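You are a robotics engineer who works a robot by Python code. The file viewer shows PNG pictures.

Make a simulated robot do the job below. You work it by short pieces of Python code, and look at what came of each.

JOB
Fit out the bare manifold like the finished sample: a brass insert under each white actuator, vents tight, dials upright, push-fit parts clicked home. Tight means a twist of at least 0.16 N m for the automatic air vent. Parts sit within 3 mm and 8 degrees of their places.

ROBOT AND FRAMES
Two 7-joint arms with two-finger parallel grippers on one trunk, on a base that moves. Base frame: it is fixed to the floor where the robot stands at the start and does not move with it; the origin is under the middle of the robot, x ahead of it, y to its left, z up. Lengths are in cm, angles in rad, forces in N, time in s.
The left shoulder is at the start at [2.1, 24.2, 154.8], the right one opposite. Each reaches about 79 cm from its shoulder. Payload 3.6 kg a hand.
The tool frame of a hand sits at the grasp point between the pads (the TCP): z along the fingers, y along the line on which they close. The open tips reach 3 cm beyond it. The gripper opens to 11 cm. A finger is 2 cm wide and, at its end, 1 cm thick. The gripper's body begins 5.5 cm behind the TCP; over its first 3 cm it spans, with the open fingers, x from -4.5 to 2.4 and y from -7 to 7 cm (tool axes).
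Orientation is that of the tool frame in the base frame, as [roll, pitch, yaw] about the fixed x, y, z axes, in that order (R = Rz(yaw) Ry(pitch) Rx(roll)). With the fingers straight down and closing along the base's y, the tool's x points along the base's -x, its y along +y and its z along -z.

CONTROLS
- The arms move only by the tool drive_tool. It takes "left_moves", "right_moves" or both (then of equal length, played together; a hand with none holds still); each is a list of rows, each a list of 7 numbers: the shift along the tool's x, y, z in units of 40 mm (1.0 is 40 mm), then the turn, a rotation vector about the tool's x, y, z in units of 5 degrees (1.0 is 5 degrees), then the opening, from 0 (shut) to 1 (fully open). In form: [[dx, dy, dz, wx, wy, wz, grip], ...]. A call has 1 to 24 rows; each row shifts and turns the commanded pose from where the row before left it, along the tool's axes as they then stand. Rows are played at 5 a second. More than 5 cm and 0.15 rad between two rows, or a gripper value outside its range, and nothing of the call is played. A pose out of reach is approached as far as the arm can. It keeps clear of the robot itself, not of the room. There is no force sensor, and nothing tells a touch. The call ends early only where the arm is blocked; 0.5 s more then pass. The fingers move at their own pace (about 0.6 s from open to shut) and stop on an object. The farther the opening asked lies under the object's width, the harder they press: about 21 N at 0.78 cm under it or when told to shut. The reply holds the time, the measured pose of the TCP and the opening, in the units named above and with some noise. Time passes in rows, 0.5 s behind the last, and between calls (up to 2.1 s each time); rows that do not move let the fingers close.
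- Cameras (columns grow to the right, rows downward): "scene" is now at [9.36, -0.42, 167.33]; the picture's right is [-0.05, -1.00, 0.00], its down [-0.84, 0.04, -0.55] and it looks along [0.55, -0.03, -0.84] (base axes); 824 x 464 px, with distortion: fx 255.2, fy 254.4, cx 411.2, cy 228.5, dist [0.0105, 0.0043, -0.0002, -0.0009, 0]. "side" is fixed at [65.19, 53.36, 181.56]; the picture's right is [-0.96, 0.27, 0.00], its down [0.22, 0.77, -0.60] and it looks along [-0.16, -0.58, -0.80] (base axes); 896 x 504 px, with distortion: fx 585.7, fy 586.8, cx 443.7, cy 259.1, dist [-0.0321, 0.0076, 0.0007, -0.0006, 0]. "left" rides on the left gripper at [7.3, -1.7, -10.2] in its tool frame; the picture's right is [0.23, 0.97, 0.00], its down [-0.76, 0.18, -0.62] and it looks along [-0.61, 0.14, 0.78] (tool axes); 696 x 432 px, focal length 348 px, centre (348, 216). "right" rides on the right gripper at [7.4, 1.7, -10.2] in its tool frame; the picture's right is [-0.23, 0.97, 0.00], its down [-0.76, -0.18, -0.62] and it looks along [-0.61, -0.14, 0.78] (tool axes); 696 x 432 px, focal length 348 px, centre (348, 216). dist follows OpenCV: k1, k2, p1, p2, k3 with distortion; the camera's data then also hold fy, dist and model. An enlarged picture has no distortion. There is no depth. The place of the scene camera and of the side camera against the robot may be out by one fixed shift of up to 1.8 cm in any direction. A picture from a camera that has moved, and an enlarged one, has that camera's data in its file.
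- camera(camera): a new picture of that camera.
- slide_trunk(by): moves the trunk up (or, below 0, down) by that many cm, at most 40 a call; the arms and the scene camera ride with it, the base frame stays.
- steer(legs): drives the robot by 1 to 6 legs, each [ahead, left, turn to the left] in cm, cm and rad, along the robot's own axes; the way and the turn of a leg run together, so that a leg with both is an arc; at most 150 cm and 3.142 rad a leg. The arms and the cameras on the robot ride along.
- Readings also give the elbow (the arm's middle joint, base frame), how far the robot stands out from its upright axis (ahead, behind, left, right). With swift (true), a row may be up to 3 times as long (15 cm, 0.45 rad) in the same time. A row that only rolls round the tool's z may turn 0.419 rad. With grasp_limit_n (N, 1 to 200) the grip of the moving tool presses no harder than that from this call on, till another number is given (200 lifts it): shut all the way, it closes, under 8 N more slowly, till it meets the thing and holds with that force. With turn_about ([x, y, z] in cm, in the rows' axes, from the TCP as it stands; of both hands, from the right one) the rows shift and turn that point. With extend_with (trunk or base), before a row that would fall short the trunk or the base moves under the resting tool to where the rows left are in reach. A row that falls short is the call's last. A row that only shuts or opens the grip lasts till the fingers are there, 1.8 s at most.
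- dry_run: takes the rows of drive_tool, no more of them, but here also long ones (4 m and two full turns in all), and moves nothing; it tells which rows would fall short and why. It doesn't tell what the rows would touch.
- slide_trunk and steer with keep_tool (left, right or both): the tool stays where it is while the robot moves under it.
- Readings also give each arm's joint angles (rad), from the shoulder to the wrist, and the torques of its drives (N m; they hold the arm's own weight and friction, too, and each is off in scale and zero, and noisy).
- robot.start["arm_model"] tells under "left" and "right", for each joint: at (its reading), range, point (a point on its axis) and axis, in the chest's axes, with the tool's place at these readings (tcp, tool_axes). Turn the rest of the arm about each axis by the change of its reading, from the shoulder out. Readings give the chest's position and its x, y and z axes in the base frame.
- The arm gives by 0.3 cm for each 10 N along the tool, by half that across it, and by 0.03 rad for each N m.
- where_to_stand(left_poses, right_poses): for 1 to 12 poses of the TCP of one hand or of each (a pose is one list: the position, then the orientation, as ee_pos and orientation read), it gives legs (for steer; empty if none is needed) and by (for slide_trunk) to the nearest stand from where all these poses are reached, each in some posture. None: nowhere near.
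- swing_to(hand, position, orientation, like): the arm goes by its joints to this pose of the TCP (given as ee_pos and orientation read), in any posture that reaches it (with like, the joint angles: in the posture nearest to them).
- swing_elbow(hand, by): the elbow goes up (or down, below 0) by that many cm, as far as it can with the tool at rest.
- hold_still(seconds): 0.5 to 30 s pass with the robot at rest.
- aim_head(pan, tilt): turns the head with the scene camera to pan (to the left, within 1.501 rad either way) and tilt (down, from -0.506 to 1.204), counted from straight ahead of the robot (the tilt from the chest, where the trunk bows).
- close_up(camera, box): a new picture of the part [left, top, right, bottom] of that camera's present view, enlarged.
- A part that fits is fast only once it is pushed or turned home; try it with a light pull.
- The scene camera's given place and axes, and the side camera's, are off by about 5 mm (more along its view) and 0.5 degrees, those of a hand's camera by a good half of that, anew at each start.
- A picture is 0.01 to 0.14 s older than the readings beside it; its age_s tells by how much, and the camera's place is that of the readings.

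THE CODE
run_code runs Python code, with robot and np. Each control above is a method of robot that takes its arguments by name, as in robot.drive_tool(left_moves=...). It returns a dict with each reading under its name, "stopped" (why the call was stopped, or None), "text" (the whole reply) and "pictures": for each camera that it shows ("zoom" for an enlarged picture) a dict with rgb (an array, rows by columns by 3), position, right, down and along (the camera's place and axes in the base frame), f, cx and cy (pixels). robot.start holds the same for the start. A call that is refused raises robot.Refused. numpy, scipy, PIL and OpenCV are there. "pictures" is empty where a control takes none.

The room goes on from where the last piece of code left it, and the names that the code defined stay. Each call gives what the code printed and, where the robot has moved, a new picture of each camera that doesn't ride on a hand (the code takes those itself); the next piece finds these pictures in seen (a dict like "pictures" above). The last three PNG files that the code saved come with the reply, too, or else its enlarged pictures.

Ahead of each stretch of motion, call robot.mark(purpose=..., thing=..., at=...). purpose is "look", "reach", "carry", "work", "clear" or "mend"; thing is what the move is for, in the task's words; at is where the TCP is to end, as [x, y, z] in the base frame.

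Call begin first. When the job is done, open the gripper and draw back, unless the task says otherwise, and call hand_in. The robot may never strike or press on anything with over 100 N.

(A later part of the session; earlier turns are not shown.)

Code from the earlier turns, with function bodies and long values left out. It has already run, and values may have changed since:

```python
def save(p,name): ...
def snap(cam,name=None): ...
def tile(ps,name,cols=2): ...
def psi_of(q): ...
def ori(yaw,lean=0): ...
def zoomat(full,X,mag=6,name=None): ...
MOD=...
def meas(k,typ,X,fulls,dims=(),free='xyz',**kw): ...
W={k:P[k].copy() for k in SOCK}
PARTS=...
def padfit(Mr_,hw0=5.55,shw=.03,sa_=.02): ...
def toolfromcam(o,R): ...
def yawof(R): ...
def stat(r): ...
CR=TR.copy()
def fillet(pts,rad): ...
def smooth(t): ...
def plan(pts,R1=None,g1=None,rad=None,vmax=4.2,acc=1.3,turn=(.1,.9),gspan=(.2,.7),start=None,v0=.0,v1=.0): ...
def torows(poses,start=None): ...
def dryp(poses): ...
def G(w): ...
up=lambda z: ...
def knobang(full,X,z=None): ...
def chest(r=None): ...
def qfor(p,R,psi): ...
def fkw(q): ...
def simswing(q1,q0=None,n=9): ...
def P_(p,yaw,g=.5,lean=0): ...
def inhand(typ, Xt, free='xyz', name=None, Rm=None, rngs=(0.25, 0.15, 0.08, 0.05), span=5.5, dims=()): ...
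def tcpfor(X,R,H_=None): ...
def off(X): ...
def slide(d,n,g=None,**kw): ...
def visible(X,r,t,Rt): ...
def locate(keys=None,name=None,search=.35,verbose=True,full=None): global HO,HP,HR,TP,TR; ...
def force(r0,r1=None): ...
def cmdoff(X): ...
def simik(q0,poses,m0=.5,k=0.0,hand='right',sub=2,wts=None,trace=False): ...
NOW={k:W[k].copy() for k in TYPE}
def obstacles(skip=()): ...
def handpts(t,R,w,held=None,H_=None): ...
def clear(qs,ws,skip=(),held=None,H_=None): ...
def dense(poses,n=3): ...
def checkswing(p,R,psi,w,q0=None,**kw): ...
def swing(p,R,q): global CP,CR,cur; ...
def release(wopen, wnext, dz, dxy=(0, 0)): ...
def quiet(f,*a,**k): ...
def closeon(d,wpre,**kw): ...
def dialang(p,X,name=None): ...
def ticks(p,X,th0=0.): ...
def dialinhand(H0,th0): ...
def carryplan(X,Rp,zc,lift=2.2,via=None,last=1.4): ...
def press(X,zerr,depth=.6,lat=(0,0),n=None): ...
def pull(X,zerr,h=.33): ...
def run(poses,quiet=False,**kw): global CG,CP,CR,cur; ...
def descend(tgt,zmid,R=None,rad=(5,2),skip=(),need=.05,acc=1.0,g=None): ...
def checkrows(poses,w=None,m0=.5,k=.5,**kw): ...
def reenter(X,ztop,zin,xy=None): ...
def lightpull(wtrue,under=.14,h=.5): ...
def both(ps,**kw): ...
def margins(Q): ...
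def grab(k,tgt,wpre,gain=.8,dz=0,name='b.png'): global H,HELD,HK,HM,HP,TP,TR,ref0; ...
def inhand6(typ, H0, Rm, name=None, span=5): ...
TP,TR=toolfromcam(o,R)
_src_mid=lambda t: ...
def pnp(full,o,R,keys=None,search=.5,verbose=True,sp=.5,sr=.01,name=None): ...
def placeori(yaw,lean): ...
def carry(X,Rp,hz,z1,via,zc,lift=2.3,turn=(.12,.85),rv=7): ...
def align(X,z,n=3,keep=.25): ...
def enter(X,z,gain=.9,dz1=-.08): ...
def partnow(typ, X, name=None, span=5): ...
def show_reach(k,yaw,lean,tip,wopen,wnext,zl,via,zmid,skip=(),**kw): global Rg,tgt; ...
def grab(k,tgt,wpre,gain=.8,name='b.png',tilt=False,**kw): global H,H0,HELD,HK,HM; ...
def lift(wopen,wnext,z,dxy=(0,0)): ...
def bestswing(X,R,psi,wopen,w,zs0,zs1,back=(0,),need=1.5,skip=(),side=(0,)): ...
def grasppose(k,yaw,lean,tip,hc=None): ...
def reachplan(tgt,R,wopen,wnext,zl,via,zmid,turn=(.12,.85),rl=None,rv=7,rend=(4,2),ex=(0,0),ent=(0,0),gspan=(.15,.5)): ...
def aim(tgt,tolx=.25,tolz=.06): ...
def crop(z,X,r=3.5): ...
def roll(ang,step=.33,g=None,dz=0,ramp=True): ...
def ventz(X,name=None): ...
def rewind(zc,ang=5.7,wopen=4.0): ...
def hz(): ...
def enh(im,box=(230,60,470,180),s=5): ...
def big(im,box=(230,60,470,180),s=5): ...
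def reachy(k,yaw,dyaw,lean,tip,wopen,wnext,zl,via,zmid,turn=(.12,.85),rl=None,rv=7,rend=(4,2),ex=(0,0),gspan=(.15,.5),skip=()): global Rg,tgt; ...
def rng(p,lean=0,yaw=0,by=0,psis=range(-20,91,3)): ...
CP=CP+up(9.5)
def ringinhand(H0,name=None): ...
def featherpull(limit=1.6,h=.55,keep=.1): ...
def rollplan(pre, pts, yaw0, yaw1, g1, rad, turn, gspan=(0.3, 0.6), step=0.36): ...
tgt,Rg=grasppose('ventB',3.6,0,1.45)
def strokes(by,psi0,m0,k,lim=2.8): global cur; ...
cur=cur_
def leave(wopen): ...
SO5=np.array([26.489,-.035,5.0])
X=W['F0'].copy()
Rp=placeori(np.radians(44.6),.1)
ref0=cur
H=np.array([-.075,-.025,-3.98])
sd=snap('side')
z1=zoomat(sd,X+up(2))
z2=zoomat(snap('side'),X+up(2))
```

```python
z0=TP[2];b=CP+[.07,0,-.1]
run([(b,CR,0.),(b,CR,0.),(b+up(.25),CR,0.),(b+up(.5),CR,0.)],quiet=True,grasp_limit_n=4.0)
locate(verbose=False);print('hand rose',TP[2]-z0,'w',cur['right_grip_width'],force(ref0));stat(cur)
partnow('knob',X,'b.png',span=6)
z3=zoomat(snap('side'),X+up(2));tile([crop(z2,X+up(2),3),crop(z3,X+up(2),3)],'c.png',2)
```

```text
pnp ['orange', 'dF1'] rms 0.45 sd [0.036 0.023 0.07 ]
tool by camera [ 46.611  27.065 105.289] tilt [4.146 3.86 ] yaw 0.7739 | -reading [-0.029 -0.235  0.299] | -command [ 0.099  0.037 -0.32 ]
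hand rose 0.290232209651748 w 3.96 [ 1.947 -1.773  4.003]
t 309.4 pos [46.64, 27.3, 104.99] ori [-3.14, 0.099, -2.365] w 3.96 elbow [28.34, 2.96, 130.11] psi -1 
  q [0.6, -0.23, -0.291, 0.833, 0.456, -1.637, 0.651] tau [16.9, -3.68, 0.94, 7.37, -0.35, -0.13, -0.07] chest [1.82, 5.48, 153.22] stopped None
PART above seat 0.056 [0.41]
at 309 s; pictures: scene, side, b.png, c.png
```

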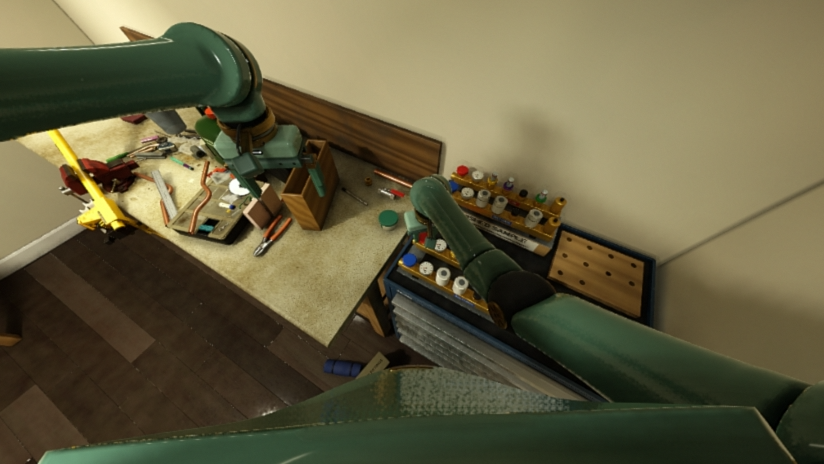

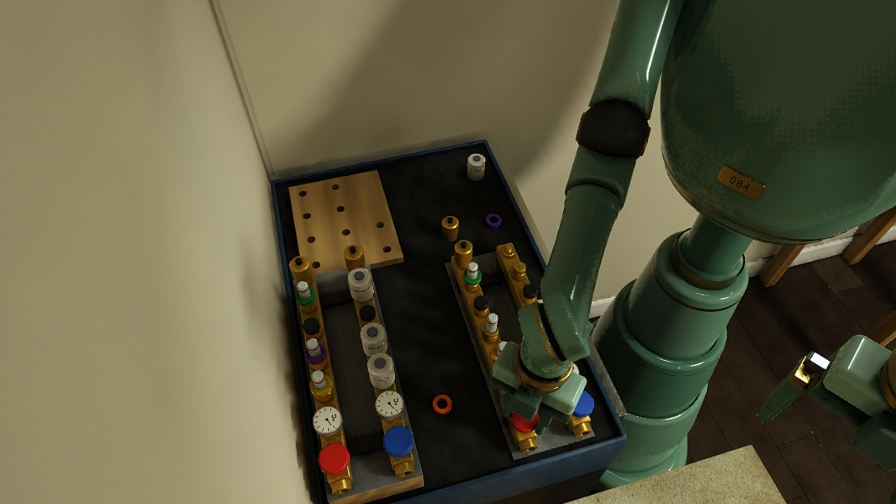

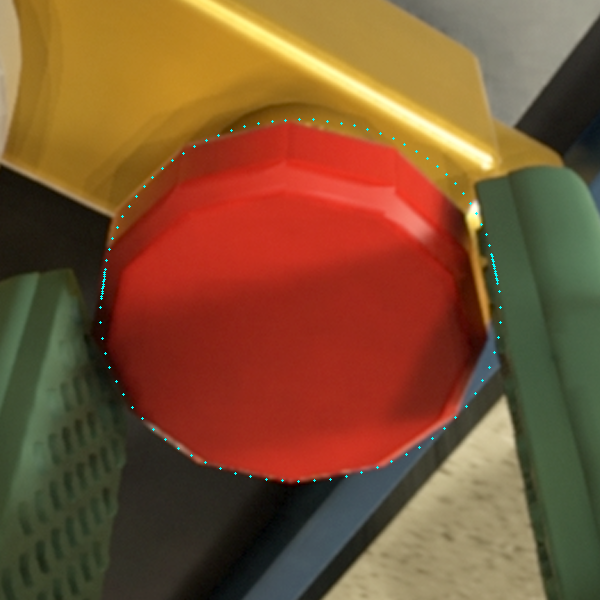

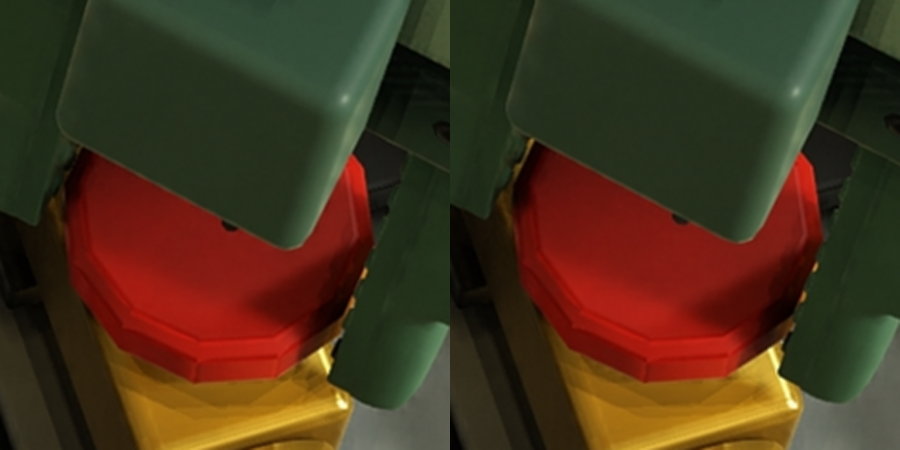

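```python
NOW['red']=X.copy();PARTS['kF0']=(X+up(.04),'knob');HELD=None;BIAS=np.array([0,0,0.])
for yaw in(.3,.6,.95):
    ps=show_reach('purple',yaw,0,.4,4.7,4.1,110.0,[[43,12,110.6],[40,-4,110]],104,rend=(4,3),rv=7,rl=(2.5,3),turn=(.15,.75),skip=['red'])
    Q=simik(cur['right_joint angles'],ps,0,0);print('   q6 min',Q[:,5].min(),'q4 max',Q[:,3].max());Q2=simik(cur['right_joint angles'],ps,.4,.5);print('   with soft limits',min(fkw(q)[2][1] for q in Q2))
print(np.array([p[0] for p in ps]))
```

```text
psi [-1, -4, -8, -13, -16, -15, -2, 12, 15] q end [-0.379  0.019  0.325  1.855  0.703 -1.809  0.524] elbow [  9.489 -20.253 123.482] min elbow y -20.3 min margin 0.15
  clearance [('mat', (0.4, 50, 25)), ('dial2', (0.78, 0, 8)), ('m1', (1.14, 16, 8)), ('m2', (1.39, 20, 8)), ('F1', (1.6, 0, 8))]
dry 17 every row is in reach
   q6 min -2.3803519269578484 q4 max 2.068700936624644
   with soft limits -28.47334974408614
  psi [-1, -4, -8, -12, -14, -10, 3, 19, 21] q end [-0.402  0.095  0.26   1.855  0.746 -1.79   0.3  ] elbow [ 10.19  -22.418 123.853] min elbow y -22.4 min margin 0.15
  clearance [('mat', (0.4, 50, 25)), ('dial2', (0.78, 0, 8)), ('m1', (1.14, 16, 8)), ('m2', (1.36, 20, 8)), ('F1', (1.6, 0, 8))]
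dry 17 every row is in reach
   q6 min -2.404567471069207 q4 max 2.0687048549933684
   with soft limits -30.045262329607983
  psi [-1, -4, -8, -11, -10, -4, 11, 26, 27] q end [-0.422  0.182  0.189  1.855  0.789 -1.763  0.031] elbow [ 11.184 -24.702 124.398] min elbow y -24.7 min margin 0.15
  clearance [('mat', (0.4, 50, 1)), ('dial2', (0.78, 0, 8)), ('m1', (1.14, 16, 8)), ('m2', (1.36, 20, 8)), ('F1', (1.6, 0, 8))]
dry 17 every row is in reach
   q6 min -2.4227121259790514 q4 max 2.0687008181335313
   with soft limits -31.660999034498357
[[ 46.511  27.029 105.61 ]
 [ 46.511  27.029 106.28 ]
 [ 46.496  26.965 108.184]
 [ 46.205  25.718 109.779]
 [ 45.535  22.849 110.167]
 [ 44.623  18.948 110.323]
 [ 43.713  14.944 110.44 ]
 [ 42.855  10.926 110.465]
 [ 42.049   6.898 110.4  ]
 [ 41.287   2.864 110.257]
 [ 40.485  -1.141 109.841]
 [ 39.592  -5.011 108.811]
 [ 38.614  -8.589 107.064]
 [ 37.653 -11.774 104.761]
 [ 37.201 -13.27  102.077]
 [ 37.167 -13.382 100.171]
 [ 37.167 -13.382  99.5  ]]
at 309 s; pictures: scene, side
```

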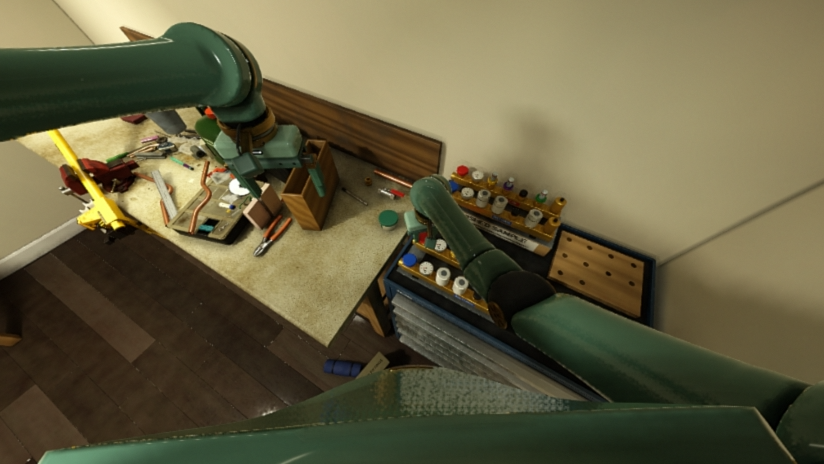

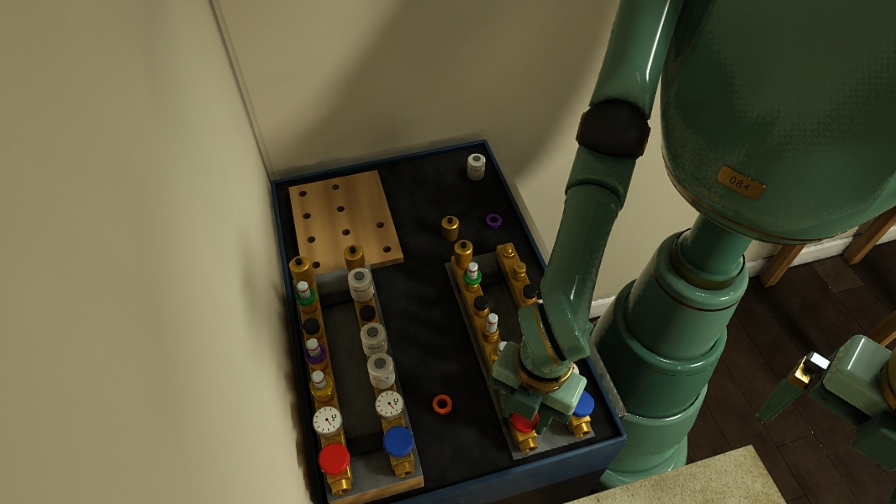

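```python
ps=show_reach('purple',.15,0,.4,4.7,4.1,110.6,[[45,10,111],[42,-4,110.6]],104.5,rend=(4,3),rv=7,rl=(2.5,3),turn=(.15,.75),skip=['red'])
Q=simik(cur['right_joint angles'],ps,0,0);print('   q6 min',Q[:,5].min(),'q4 max',Q[:,3].max(),'q2 min',Q[:,1].min())
assert Q[:,5].min()>-2.45
robot.mark(purpose='reach',thing='purple ring',at=[float(a) for a in tgt])
run(ps,grasp_limit_n=200)
locate(full='a.png',name='b.png');print('err',TP-tgt,'tips above mat',TP[2]-3-96.1)
sd=snap('side');sc=snap('scene');ovs=[]
meas('red','knob',W['F0']+up(.04),[sd],free='xy',rngs=(.15,.1,.05));meas('blue','knob',W['R0']+up(.04),[sd],free='xy',rngs=(.15,.1,.05));meas('Sred','knob',W['F0']+SO5,[sd],free='xy',rngs=(.15,.1,.05))
meas('y','ring',np.r_[W['F2'][:2],102.55],[sd],free='xy',rngs=(.15,.1,.05));tile(ovs,'c.png',4);print(knobang(sd,W['F0']+up(2.19))[:2])
```

```text
psi [-1, -3, -8, -12, -16, -17, -11, 4, 10] q end [-0.36  -0.031  0.369  1.855  0.673 -1.818  0.621] elbow [  9.131 -18.773 123.299] min elbow y -18.8 min margin 0.15
  clearance [('mat', (0.4, 53, 25)), ('dial2', (0.78, 0, 8)), ('F1', (1.6, 0, 8)), ('m1', (1.65, 17, 8)), ('m2', (1.75, 20, 8))]
dry 18 every row is in reach
   q6 min -2.3961871173875995 q4 max 2.0579215233712977 q2 min -0.25438516826458873
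t 313.4 pos [37.26, -13.26, 99.33] ori [3.141, -0.001, -2.995] w 4.13 elbow [10.78, -23.19, 123.84] psi 23 
  q [-0.408, 0.124, 0.241, 1.852, 0.761, -1.78, 0.775] tau [1.8, 2.62, 2.42, 6.23, 0.16, 0.05, 0.03] chest [1.79, 5.42, 153.24] stopped None
pnp ['purple', 'actC'] rms 0.34 sd [0.029 0.027 0.031]
tool by camera [ 37.164 -13.418  99.537] tilt [-0.027 -0.102] yaw 0.1463 | -reading [-0.096 -0.158  0.207] | -command [-0.003 -0.035  0.037]
err [-0.003 -0.035  0.037] tips above mat 0.4373516960281165
red [ 46.739  27.208 100.74 ] [[1.99, 1.35, 2.25, 0.2]] [0.63]
blue [ 38.258  27.251 100.74 ] [[1.99, 1.35, 2.25, 0.2]] [0.54]
Sred [ 73.17   27.258 105.7  ] [[1.99, 1.35, 2.25, 0.2]] [0.56]
y [ 46.695  17.069 102.55 ] [[1.5, 0.0, 0.9, 0.08]] [0.75]
(np.float64(4.283138761739347), np.float64(0.028838583797877203))
at 313 s; pictures: scene, side, b.png, a.png, c.png
```

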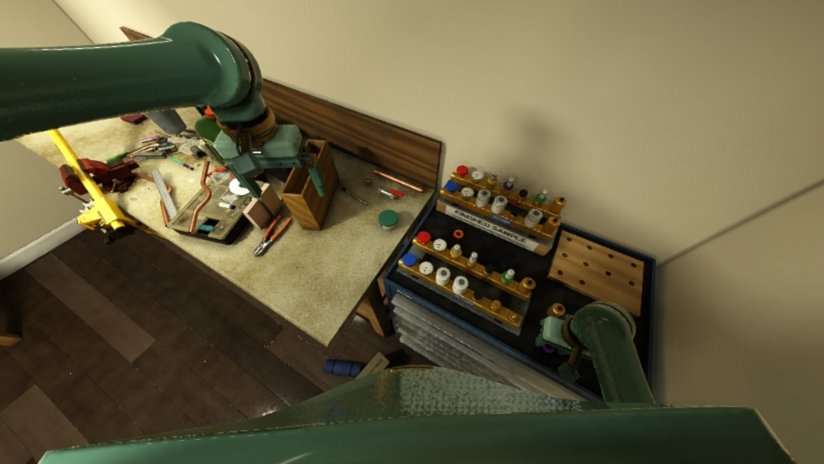

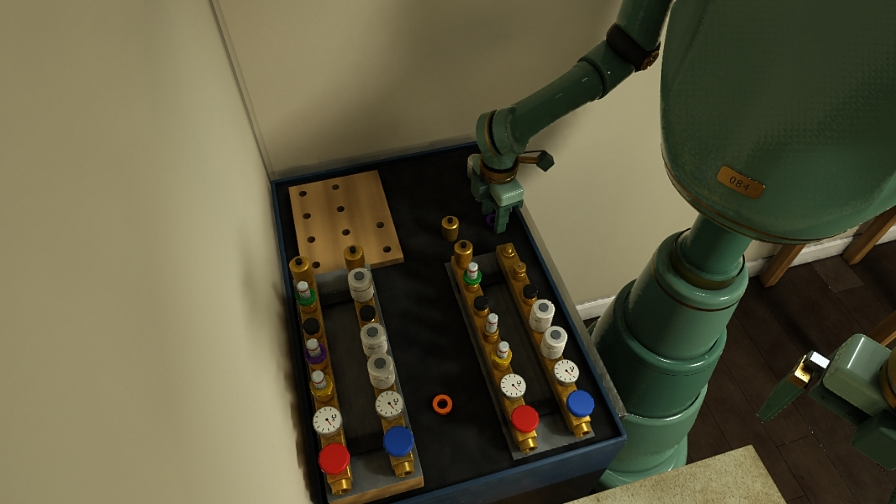

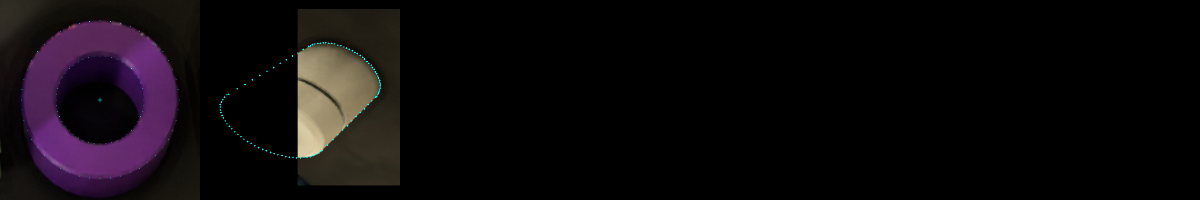

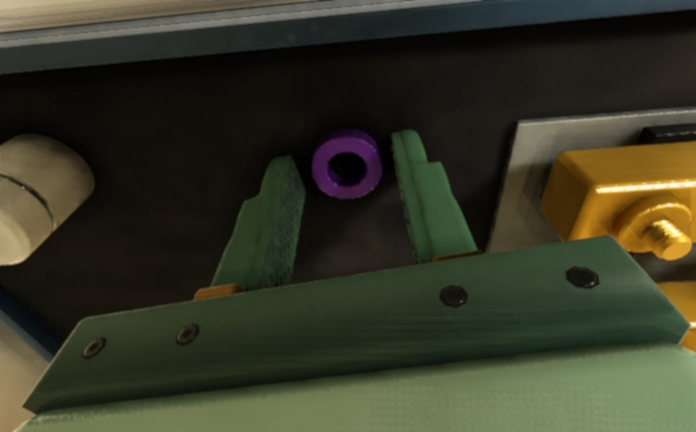

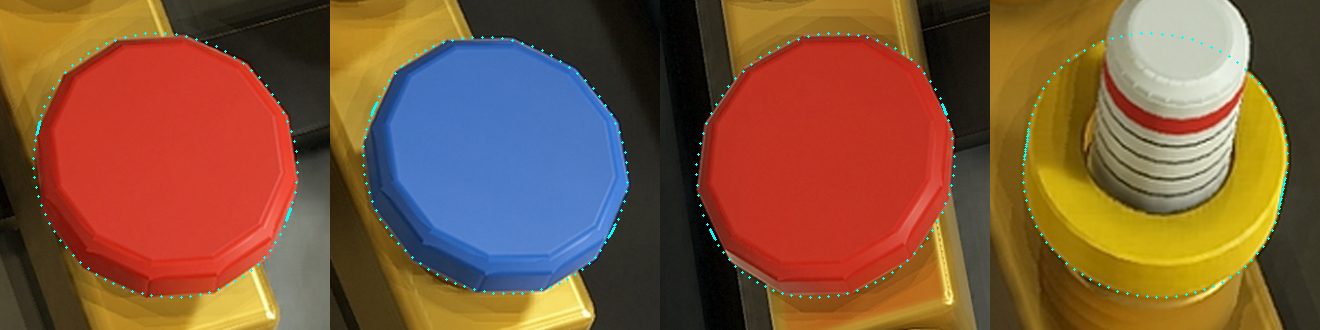

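```python
PARTS['kF0']=(np.array([46.745,27.23,100.74]),'knob')
grab('purple',np.r_[TP[:2],96.1+3.15],3.8)
Hr=ringinhand(H,'c.png')
X=np.r_[W['F3'][:2],102.55];Rp=ori(1.0,0)
ps=carry(X,Rp,4.25,104.5,[[41.5,-3,109.8],[43,7,111.1]],111.1,rv=6,lift=1.2,turn=(.25,.85))
Q=checkrows(ps,w=2.9,m0=0,k=0,skip=['purple'],held=(1.5,0),H_=H);dryp(ps)
print(np.c_[np.array([p[0] for p in ps]),Q[:,5],Q[:,1]])
s=qfor(tcpfor(X,Rp),Rp,20);clear([s[0]],[3.9],skip=['purple','m2'])
```

```text
pnp ['actC'] rms 0.10 sd [0.051 0.079 0.069]
tool by camera [ 37.156 -13.462  99.453] tilt [0.067 0.108] yaw 0.1465 | -reading [-0.064 -0.182  0.283] | -command [-0.011 -0.079  0.183]
w 2.89 moved [-0.008 -0.044 -0.085] asked [ 0.    0.   -0.23] expected [ 0.018  0.071 -3.353] F [-0.738 -0.185 -2.738]
in hand (upright tool frame) [ 0.01  -0.019 -3.353] [0.42] 
ring top in hand [ 0.007 -0.017 -2.463] [0.841 1.513] 0.8072916666666666
  psi [22, 16, 5, 1, 1, 3, 6] q end [ 0.298  0.027 -0.221  1.553  0.948 -2.322  0.648] elbow [ 26.378  -8.052 124.425] min elbow y -23.1 min margin 0.37
  clearance [('mat', (0.1, 0, 51)), ('m2', (0.84, 38, 51)), ('m3', (1.66, 25, 1)), ('ventA', (1.75, 20, 1)), ('m1', (2.33, 38, 25))]
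dry 13 every row is in reach
[[ 37.167 -13.382  99.959  -1.804   0.119]
 [ 37.218 -13.261 101.916  -1.899   0.107]
 [ 37.731 -12.031 104.655  -2.059   0.075]
 [ 38.948  -9.115 106.678  -2.211   0.037]
 [ 40.149  -6.122 108.138  -2.324   0.028]
 [ 41.001  -3.564 109.137  -2.401   0.023]
 [ 41.66   -1.083 109.868  -2.454   0.02 ]
 [ 42.171   1.496 110.379  -2.486   0.019]
 [ 42.691   4.343 110.742  -2.497   0.019]
 [ 43.805   7.758 111.1    -2.483   0.018]
 [ 45.465  10.452 111.231  -2.435   0.011]
 [ 46.516  11.925 110.776  -2.365   0.017]
 [ 46.633  12.089 110.153  -2.322   0.027]]
  clearance [('F3', (1.43, 0, 15)), ('yellow', (1.71, 0, 25)), ('m1', (2.01, 0, 25)), ('cap2', (2.03, 0, 8)), ('F2', (2.36, 0, 25))]
at 314 s; pictures: scene, side, a.png, b.png, c.png
```

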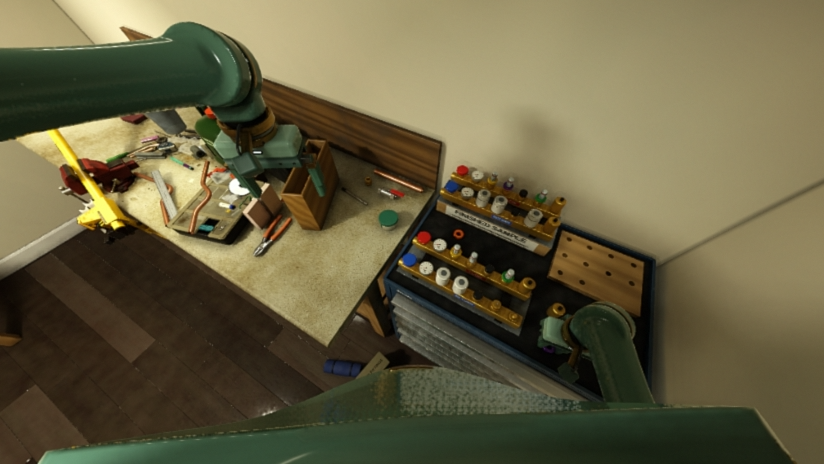

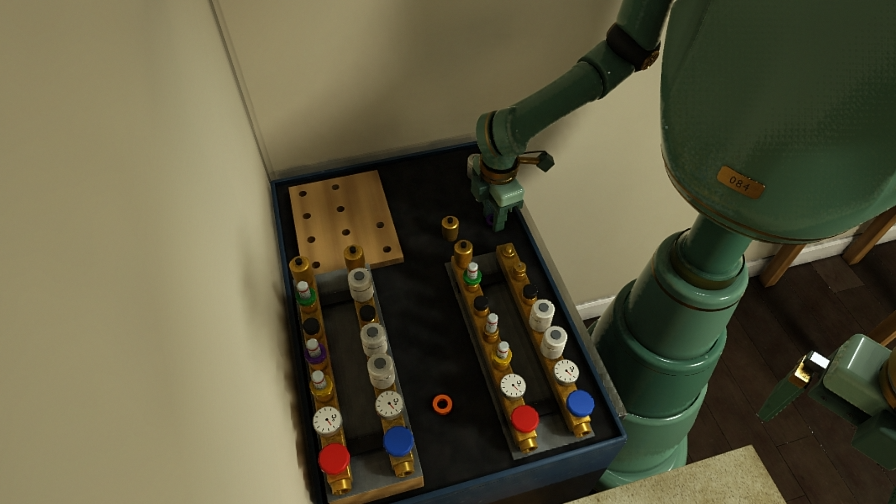

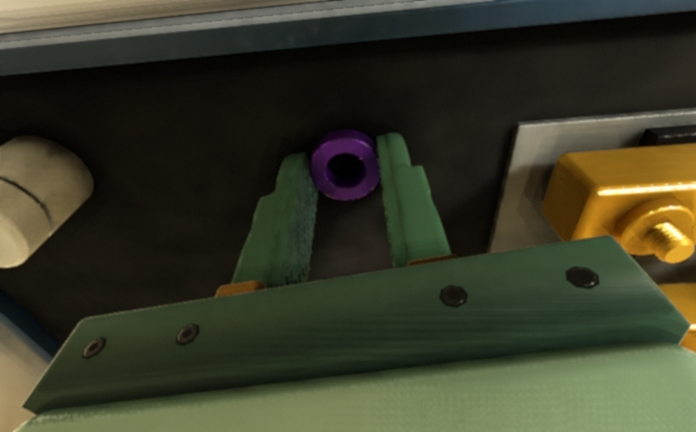

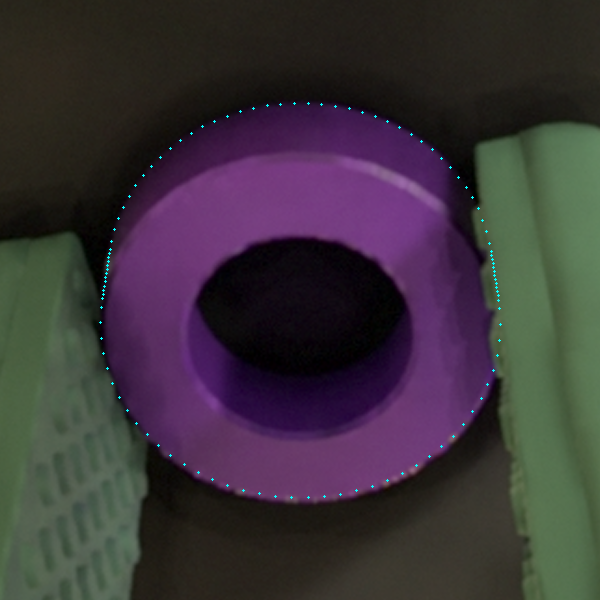

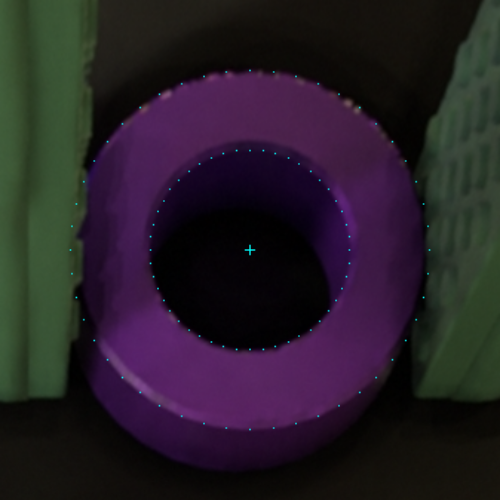

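```python
H=np.array([-.035,-.015,-3.28]);HM=np.eye(3)
ps=carry(X,Rp,4.25,104.5,[[42.3,-3,109.8],[44,7,111.0]],111.0,rv=6,lift=1.2,turn=(.25,.85))
Q=checkrows(ps,w=2.9,m0=0,k=0,skip=['purple'],held=(1.5,0),H_=H)
robot.mark(purpose='carry',thing='purple ring',at=[float(a) for a in tcpfor(X,Rp)])
run(ps);locate(full='a.png',name='c.png');ref0=cur;print(off(X))
Hr=ringinhand(H,'b.png')
sd=snap('side');ovs=[];meas('p','ring',X+off(X),[sd],free='xy',rngs=(.2,.12,.06));print(X+off(X));tile(ovs,'d.png',1)
```

```text
psi [22, 16, 5, 3, 2, 3, 6] q end [ 0.3    0.029 -0.223  1.549  0.947 -2.316  0.646] elbow [ 26.429  -8.061 124.44 ] min elbow y -23.1 min margin 0.38
  clearance [('mat', (0.17, 0, 51)), ('m2', (0.84, 38, 51)), ('ventA', (1.23, 20, 1)), ('m3', (1.34, 24, 51)), ('m1', (2.25, 38, 25))]
t 317.0 pos [46.97, 12.24, 109.98] ori [-3.141, 0.0, -2.139] w 2.89 elbow [26.39, -7.95, 124.23] psi 5 
  q [0.295, 0.023, -0.209, 1.555, 0.939, -2.321, 0.634] tau [11.29, -0.8, 1.42, 6.32, 0.18, 0.12, -0.03] chest [1.81, 5.42, 153.26] stopped None
pnp ['orange', 'dR1', 'dF1', 'capF4', 'mF3', 'aR2'] rms 0.37 sd [0.024 0.028 0.023]
tool by camera [ 46.817  11.958 110.158] tilt [ 0.082 -0.011] yaw 0.9984 | -reading [-0.153 -0.282  0.178] | -command [ 0.156 -0.167  0.078]
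[ 0.161 -0.167  4.328]
ring top in hand [-0.032 -0.007 -2.39 ] [0.844 1.501] 0.5833333333333334
p [ 46.808  11.923 106.878] [[1.5, 0.0, 0.9, 0.08]] [0.49]
[ 46.815  11.92  106.878]
at 317 s; pictures: scene, side, a.png, b.png, d.png
```

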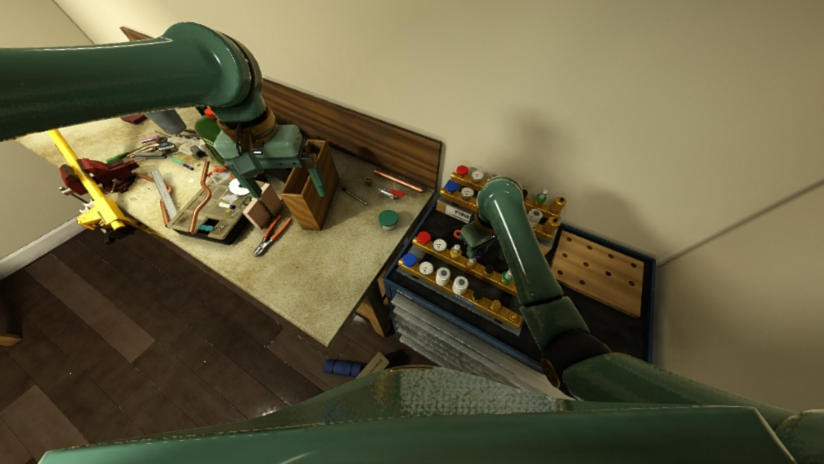

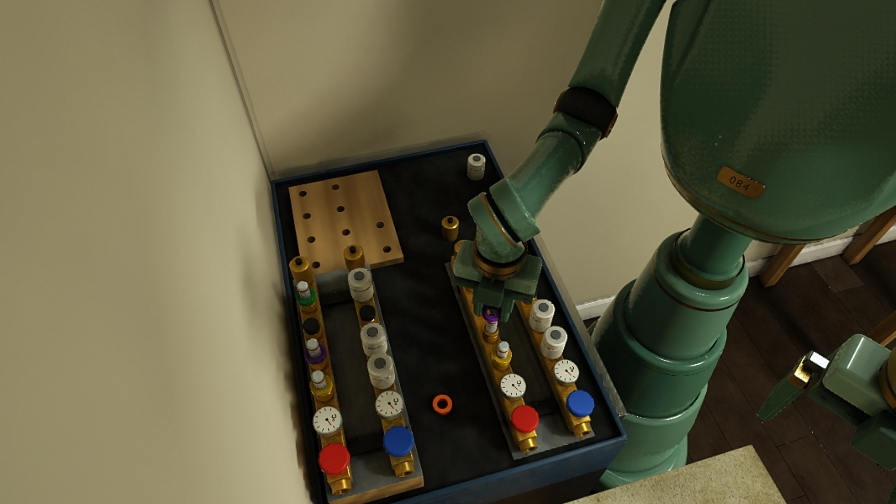

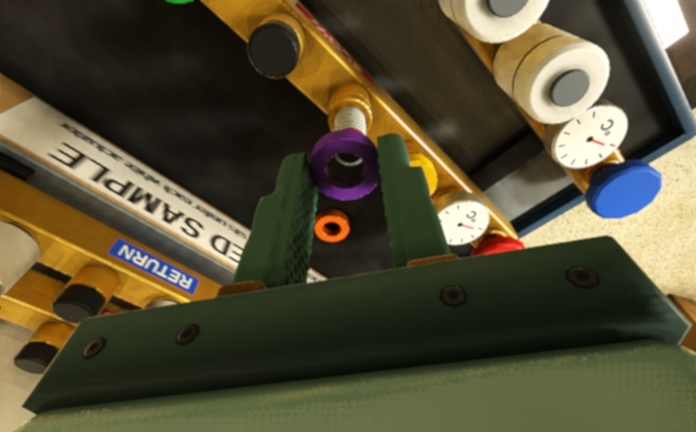

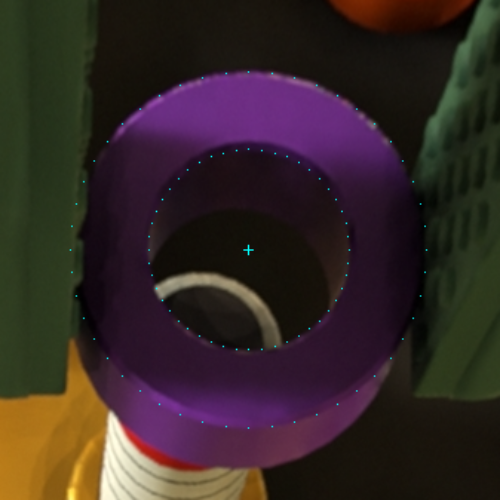

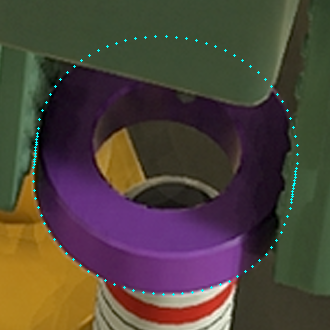

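```python
PARTS.pop('mF3');H=np.array([-.033,-.01,-3.28]);BIAS=np.array([.03,-.02,0.])
e=align(X,3.72,n=4,keep=.15)
co=cmdoff(X);want=.5*(co[:2]-e[:2])+.5*np.array([-.03,.01]);print('want cmd',want)
c=CP+np.r_[want-co[:2],-.06];zerr=TP[2]-CP[2];d=2.75-e[2]+.06
run([(c,CR,0.)]+[(c+up(d*a),CR,0.) for a in(.2,.5,.8,1)],quiet=True);locate(verbose=False,full='a.png');e=off(X);print(e,cmdoff(X),force(ref0))
```

```text
tool by camera [ 46.855  12.141 109.564] tilt [0.075 0.045] yaw 0.9973 | -reading [-0.105 -0.269  0.184] | -command [ 0.245 -0.022  0.026]
ALIGN from [ 0.157 -0.163  4.328] to [0.196 0.023 3.734] cmd [-0.054  0.043  3.708] F [ 0.678  0.528 -0.427]
want cmd [-0.14   0.015]
tool by camera [ 46.663  12.155 108.484] tilt [0.09  0.097] yaw 0.9968 | -reading [-0.007 -0.255  0.174] | -command [ 0.139  0.02  -0.07 ]
[0.005 0.04  2.653] [-0.14   0.015  2.724] [ 0.97   1.231 -0.522]
at 319 s; pictures: scene, side, a.png
```

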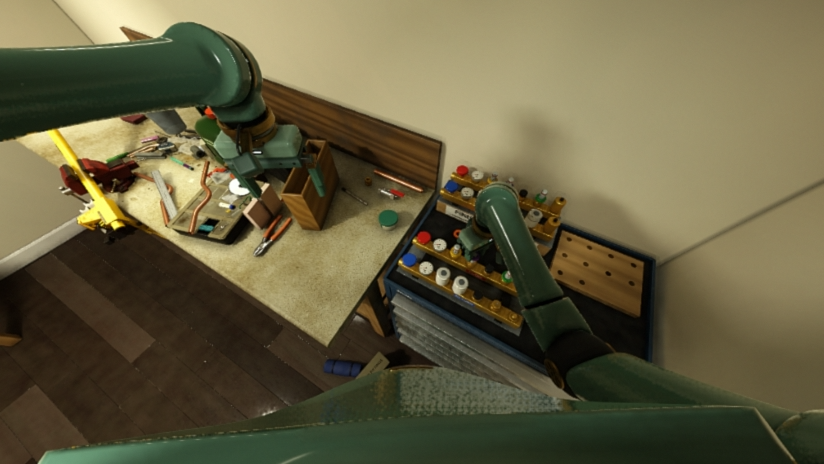

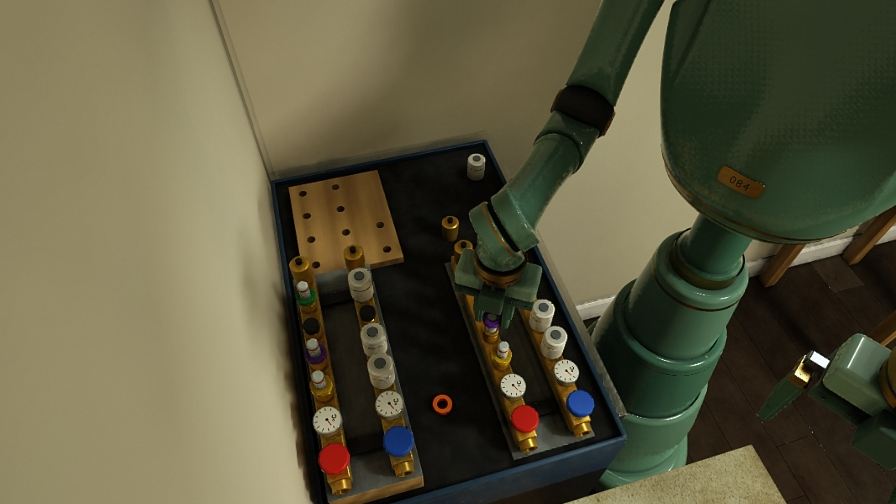

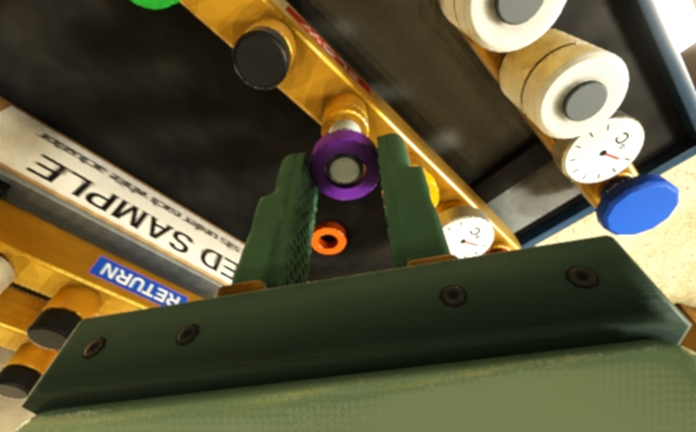

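```python
robot.mark(purpose='work',thing='purple ring',at=[float(a) for a in tcpfor(X,Rp)])
press(X,0.,depth=.65,lat=(.08,-.02),n=8)
h=partnow('ring',X,'b.png',span=6)
assert abs(off(X)[2])<.2
NOW['purple']=X.copy();HELD=None
robot.mark(purpose='clear',thing='purple ring',at=[float(a) for a in TP+up(8)])
run(leave(4.2),quiet=True);before=np.array(cur['right_ee_pos'])
cur=robot.slide_trunk(by=8.0);stat(cur);print(cur['text'][-330:])
print('moved',np.array(cur['right_ee_pos'])-before)
CP=CP+up(8);locate(full='a.png')
```

```text
tool by camera [ 46.723  12.129 105.725] tilt [0.276 0.203] yaw 0.9981 | -reading [-0.037 -0.141  0.145] | -command [0.118 0.015 0.545]
PRESS off [ 0.075  0.021 -0.105] F [  2.433   1.97  -14.354] w 2.91
PART above seat 0.096 [0.36]
t 323.6 pos [46.72, 12.32, 113.48] ori [-3.14, 0.001, -2.143] w 4.21 elbow [24.5, -6.3, 132.1] psi -1 
  q [0.269, -0.052, -0.126, 1.415, 0.688, -2.08, 0.403] tau [11.02, -2.21, 0.57, 6.48, 0.24, -0.03, 0.04] chest [1.63, 5.35, 161.32] stopped None
.24, -0.03, 0.04]
right_elbow: [24.5, -6.3, 132.1]
trunk travel left (down, up): [-72.6, 3.7]
robot x, y, heading: [1.6, 4.83, 0.564]
stands out: [50.0, 32.1, 50.9, 29.8]
chest position: [1.63, 5.35, 161.32]
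chest axes: [[0.8452, 0.5345, -0.0009], [-0.5345, 0.8452, -0.0002], [0.0007, 0.0007, 1.0]]
head pan, tilt: [-0.052, 0.993]
moved [0.   0.08 8.06]
pnp ['orange', 'dR1', 'SactR5', 'ScapR', 'capF4', 'aR2'] rms 0.57 sd [0.031 0.032 0.02 ]
tool by camera [ 46.748  12.088 113.684] tilt [ 0.125 -0.048] yaw 0.9987 | -reading [ 0.028 -0.232  0.204] | -command [ 0.144 -0.026 -0.041]
at 324 s; pictures: scene, side, b.png, a.png
```

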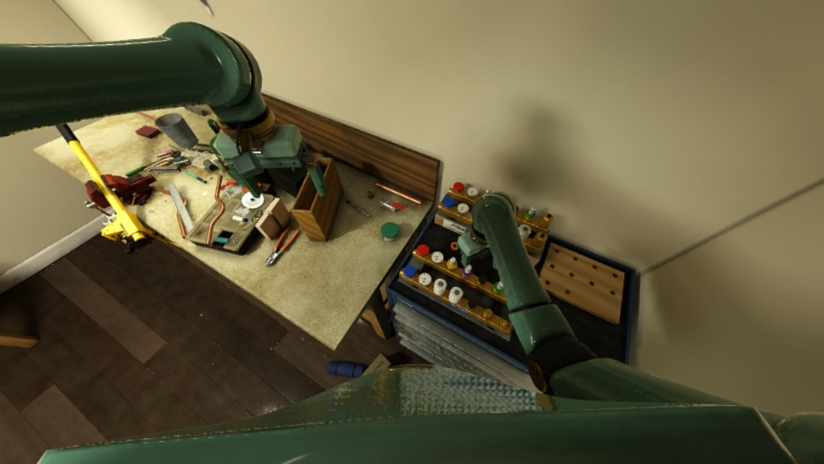

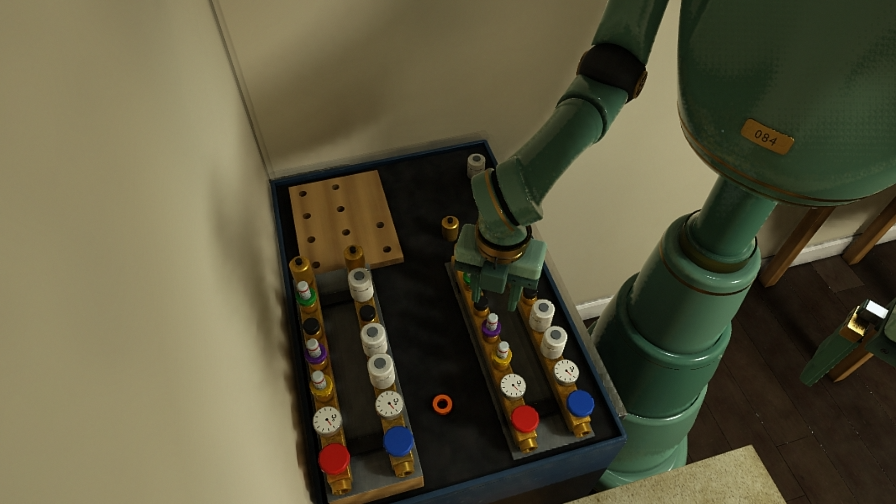

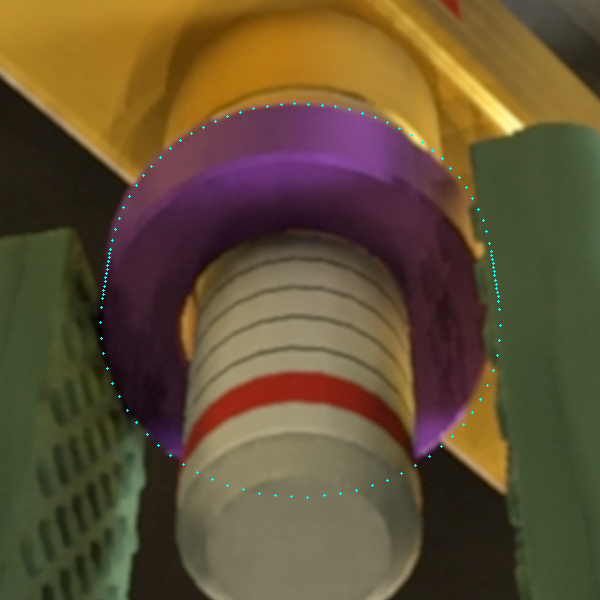

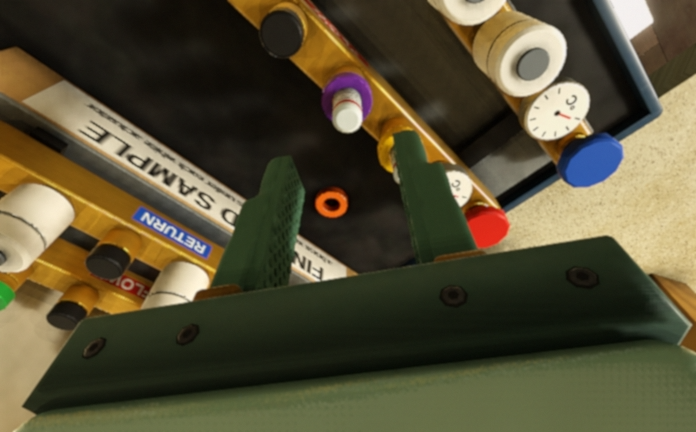

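```python
PARTS['rF3']=(np.r_[W['F3'][:2],102.56],'ring');PARTS.pop('rF3')
for nm,p in(('ventB',W['ventB']+up(4.5)),('R6',W['R6']+up(4.9))):
    for psi in(15,30,45,60,75): s=qfor(p,ori(0),psi);print(nm,psi,s[0],s[2])
for yaw,psi in((3.3,25),(3.4,35)):
  tgt,Rg=grasppose('ventB',yaw,0,1.45)
  for z in(106,107.5):
    print(yaw,psi,z);q,c=checkswing(np.r_[tgt[:2],z],Rg,psi,4.2)
```

```text
ventB 15 [-0.051  0.143  0.294  1.283  0.602 -1.519  0.671] [ 19.98 -18.08 130.68]
ventB 30 [-0.08   0.291  0.086  1.283  0.738 -1.471  0.819] [ 21.468 -21.753 131.588]
ventB 45 [-0.076  0.441 -0.13   1.283  0.859 -1.393  0.95 ] [ 23.669 -24.851 133.031]
ventB 60 [-0.034  0.587 -0.365  1.283  0.963 -1.291  1.068] [ 26.435 -27.163 134.911]
ventB 75 [ 0.057  0.719 -0.635  1.283  1.054 -1.167  1.174] [ 29.576 -28.532 137.099]
R6 15 [-0.203  0.169 -0.096  1.676  0.686 -1.751  1.217] [ 15.931 -20.274 130.791]
R6 30 [-0.166  0.353 -0.289  1.676  0.801 -1.693  1.389] [ 19.665 -23.857 131.924]
R6 45 [-0.086  0.525 -0.507  1.676  0.894 -1.602  1.544] [ 23.966 -26.372 133.725]
R6 60 [ 0.049  0.676 -0.766  1.676  0.964 -1.483  1.683] [ 28.541 -27.645 136.072]
R6 75 [ 0.25   0.789 -1.085  1.676  1.014 -1.343  1.812] [ 33.079 -27.591 138.804]
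3.3 25 106
  swing q [-0.136  0.253  0.188  1.533  0.809 -1.74  -2.395] margin 0.61 elbow [ 19.532 -21.968 131.362] lowest 106.0 highest 113.8 max tilt 3
  clearance [('ventA', (-1.37, 30, 1)), ('m3', (-0.43, 20, 0)), ('green', (1.0, 24, 1)), ('F6', (1.65, 31, 1)), ('ventB', (1.98, 39, 39))]
3.3 25 107.5
  swing q [-0.147  0.257  0.197  1.593  0.846 -1.808 -2.355] margin 0.65 elbow [ 19.34  -22.277 131.421] lowest 107.5 highest 113.8 max tilt 2
  clearance [('ventA', (-0.92, 30, 1)), ('m3', (-0.23, 21, 0)), ('green', (1.87, 24, 1)), ('F6', (2.79, 31, 1)), ('ventB', (3.39, 36, 32))]
3.4 35 106
  swing q [-0.151  0.368  0.063  1.533  0.89  -1.686 -2.398] margin 0.60 elbow [ 20.955 -24.704 132.396] lowest 106.0 highest 113.8 max tilt 2
  clearance [('ventA', (-1.21, 29, 1)), ('m3', (-0.42, 20, 0)), ('green', (0.9, 23, 1)), ('F6', (1.57, 30, 1)), ('ventB', (1.97, 39, 39))]
3.4 35 107.5
  swing q [-0.164  0.376  0.075  1.593  0.926 -1.751 -2.359] margin 0.64 elbow [ 20.793 -25.117 132.521] lowest 107.4 highest 113.8 max tilt 2
  clearance [('ventA', (-1.04, 29, 1)), ('m3', (-0.29, 19, 0)), ('green', (1.74, 23, 1)), ('F6', (2.66, 30, 1)), ('ventB', (3.34, 35, 32))]
at 324 s; pictures: none, as the robot has not moved
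```

```python
yaw,psi=3.35,28;tgt,Rg=grasppose('ventB',yaw,0,1.45)
for z in(110.5,111.5,112.5):
    q,c=checkswing(np.r_[tgt[:2],z],Rg,psi,4.2)
    ps=plan([tgt],None,G(4.5),rad=[1],start=(np.r_[tgt[:2],z],Rg,G(4.2)));Q=simik(q,ps,0,0);print(len(ps),Q[-1],np.degrees(psi_of(Q[-1])),fkw(Q[-1])[2]);clear(Q,[4.5]*len(Q),skip=['ventB'])
# carry
for YAW in(4.1,4.3):
    hov=W['R6']+up(4.39+1.7)
    pc=plany([np.r_[tgt[:2],106.5],[hov[0]+.5,hov[1]-1,107.8],hov],ori(YAW),0.,rad=[(3,3),(3,1)],start=(tgt,Rg,0.),dyaw=YAW-yaw,step=.3,turn=(.2,.85));Qc=simik(Q[-1],pc,0,0)
    print(YAW,len(pc),Qc[-1],[int(np.degrees(psi_of(a))) for a in Qc],min(fkw(a)[2][1] for a in Qc));clear(Qc,[3.1]*len(Qc),skip=['ventB'],held=(1.56,0),H_=np.array([0,0,-4.39]))
```

```text
swing q [-0.169  0.305  0.18   1.705  0.953 -1.93  -2.291] margin 0.71 elbow [ 19.578 -23.76  131.883] lowest 109.8 highest 113.8 max tilt 2
  clearance [('m3', (1.05, 21, 0)), ('ventA', (1.13, 26, 7)), ('green', (3.53, 23, 1)), ('m2', (3.72, 5, 24)), ('F6', (4.91, 27, 15))]
6 [-0.08   0.304  0.065  1.279  0.749 -1.462 -2.52 ] 31.380794743542825 [ 21.659 -22.047 131.697]
  clearance [('mat', (1.45, 5, 25)), ('ventA', (1.75, 5, 19)), ('barF', (3.81, 5, 10)), ('F6', (4.99, 5, 19)), ('barR', (6.14, 5, 3))]
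  swing q [-0.172  0.31   0.187  1.74   0.983 -1.976 -2.26 ] margin 0.71 elbow [ 19.586 -23.937 131.941] lowest 110.5 highest 113.8 max tilt 2
  clearance [('m3', (1.56, 21, 0)), ('ventA', (1.76, 25, 7)), ('m2', (3.83, 5, 24)), ('green', (4.08, 22, 1)), ('m1', (5.21, 0, 25))]
6 [-0.08   0.307  0.061  1.279  0.752 -1.461 -2.517] 31.69348712333105 [ 21.699 -22.117 131.723]
  clearance [('mat', (1.45, 5, 25)), ('ventA', (1.75, 5, 19)), ('barF', (3.81, 5, 10)), ('F6', (4.99, 5, 19)), ('barR', (6.14, 5, 3))]
  swing q [-0.174  0.314  0.193  1.773  1.014 -2.023 -2.229] margin 0.72 elbow [ 19.624 -24.104 132.   ] lowest 111.0 highest 113.8 max tilt 2
  clearance [('m3', (2.05, 20, 0)), ('ventA', (2.36, 24, 7)), ('m2', (3.94, 5, 24)), ('green', (4.6, 21, 1)), ('m1', (5.21, 0, 25))]
6 [-0.081  0.31   0.057  1.279  0.754 -1.459 -2.514] 31.984375808758134 [ 21.737 -22.182 131.747]
  clearance [('mat', (1.45, 5, 25)), ('ventA', (1.75, 5, 19)), ('barF', (3.81, 5, 10)), ('F6', (4.99, 5, 19)), ('wallR', (6.02, 0, 51))]
4.1 9 [-0.19   0.3   -0.218  1.723  0.795 -1.769 -2.735] [31, 31, 31, 31, 31, 31, 28, 25, 25] -24.53378528934221
  clearance [('mat', (0.65, 0, 51)), ('R6', (1.1, 7, 54)), ('ventA', (1.97, 0, 19)), ('i1', (2.09, 8, 8)), ('barR', (2.1, 8, 51))]
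4.3 9 [-0.178  0.345 -0.265  1.723  0.82  -1.751 -2.894] [31, 31, 31, 32, 33, 34, 32, 29, 28] -25.29073928686348
  clearance [('mat', (0.66, 0, 51)), ('R6', (1.1, 7, 54)), ('ventA', (1.98, 0, 19)), ('barR', (2.1, 8, 51)), ('R5', (2.35, 8, 53))]
at 324 s; pictures: none, as the robot has not moved
```

```python
BIAS=np.array([0.,0,0]);p=np.r_[tgt[:2],112.0];q,c=checkswing(p,Rg,28,4.2)
robot.mark(purpose='reach',thing='automatic air vent',at=[float(a) for a in tgt])
swing(p,Rg,q);locate(full='c.png');print('err',TP-tgt)
assert np.abs(TP-tgt)[:2].max()<.35
ps=plan([np.r_[CP[:2]+.5*(tgt-TP)[:2],tgt[2]]],None,G(4.5),rad=[1]);run(ps)
locate(full='a.png',name='b.png');print('err',TP-tgt)
```

```text
swing q [-0.173  0.312  0.19   1.757  0.998 -2.    -2.245] margin 0.71 elbow [ 19.602 -24.022 131.97 ] lowest 110.7 highest 113.8 max tilt 2
  clearance [('m3', (1.81, 20, 0)), ('ventA', (2.06, 25, 7)), ('m2', (3.88, 5, 24)), ('green', (4.34, 22, 1)), ('m1', (5.21, 0, 25))]
t 326.6 pos [46.12, -12.35, 111.76] ori [-3.137, 0.003, 0.211] w 4.21 elbow [20.29, -25.23, 132.59] psi 33 
  q [-0.188, 0.368, 0.147, 1.759, 1.037, -1.969, -2.211] tau [5.48, 5.84, 3.13, 5.39, 0.09, 0.17, 0.0] chest [1.62, 5.3, 161.37] stopped None
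pnp ['actC', 'ventB', 'R6', 'insR5', 'capR4', 'vF6'] rms 0.94 sd [0.034 0.039 0.031]
tool by camera [ 46.237 -12.519 112.011] tilt [-0.245  0.285] yaw -2.9300 | -reading [ 0.117 -0.169  0.251] | -command [ 0.106 -0.042  0.011]
err [ 0.106 -0.042 11.461]
t 328.2 pos [46.11, -12.41, 100.24] ori [3.14, 0.004, 0.211] w 4.49 elbow [22.11, -22.72, 131.98] psi 35 
  q [-0.087, 0.344, 0.012, 1.286, 0.784, -1.45, -2.482] tau [5.34, 5.41, 3.01, 5.46, 0.15, 0.13, 0.03] chest [1.66, 5.44, 161.26] stopped None
pnp ['ventB', 'vF6'] rms 0.17 sd [0.029 0.031 0.029]
tool by camera [ 46.101 -12.505 100.597] tilt [-0.262 -0.114] yaw -2.9321 | -reading [-0.009 -0.095  0.357] | -command [ 0.023 -0.048  0.047]
err [-0.03  -0.027  0.047]
at 328 s; pictures: scene, side, c.png, b.png, a.png
```

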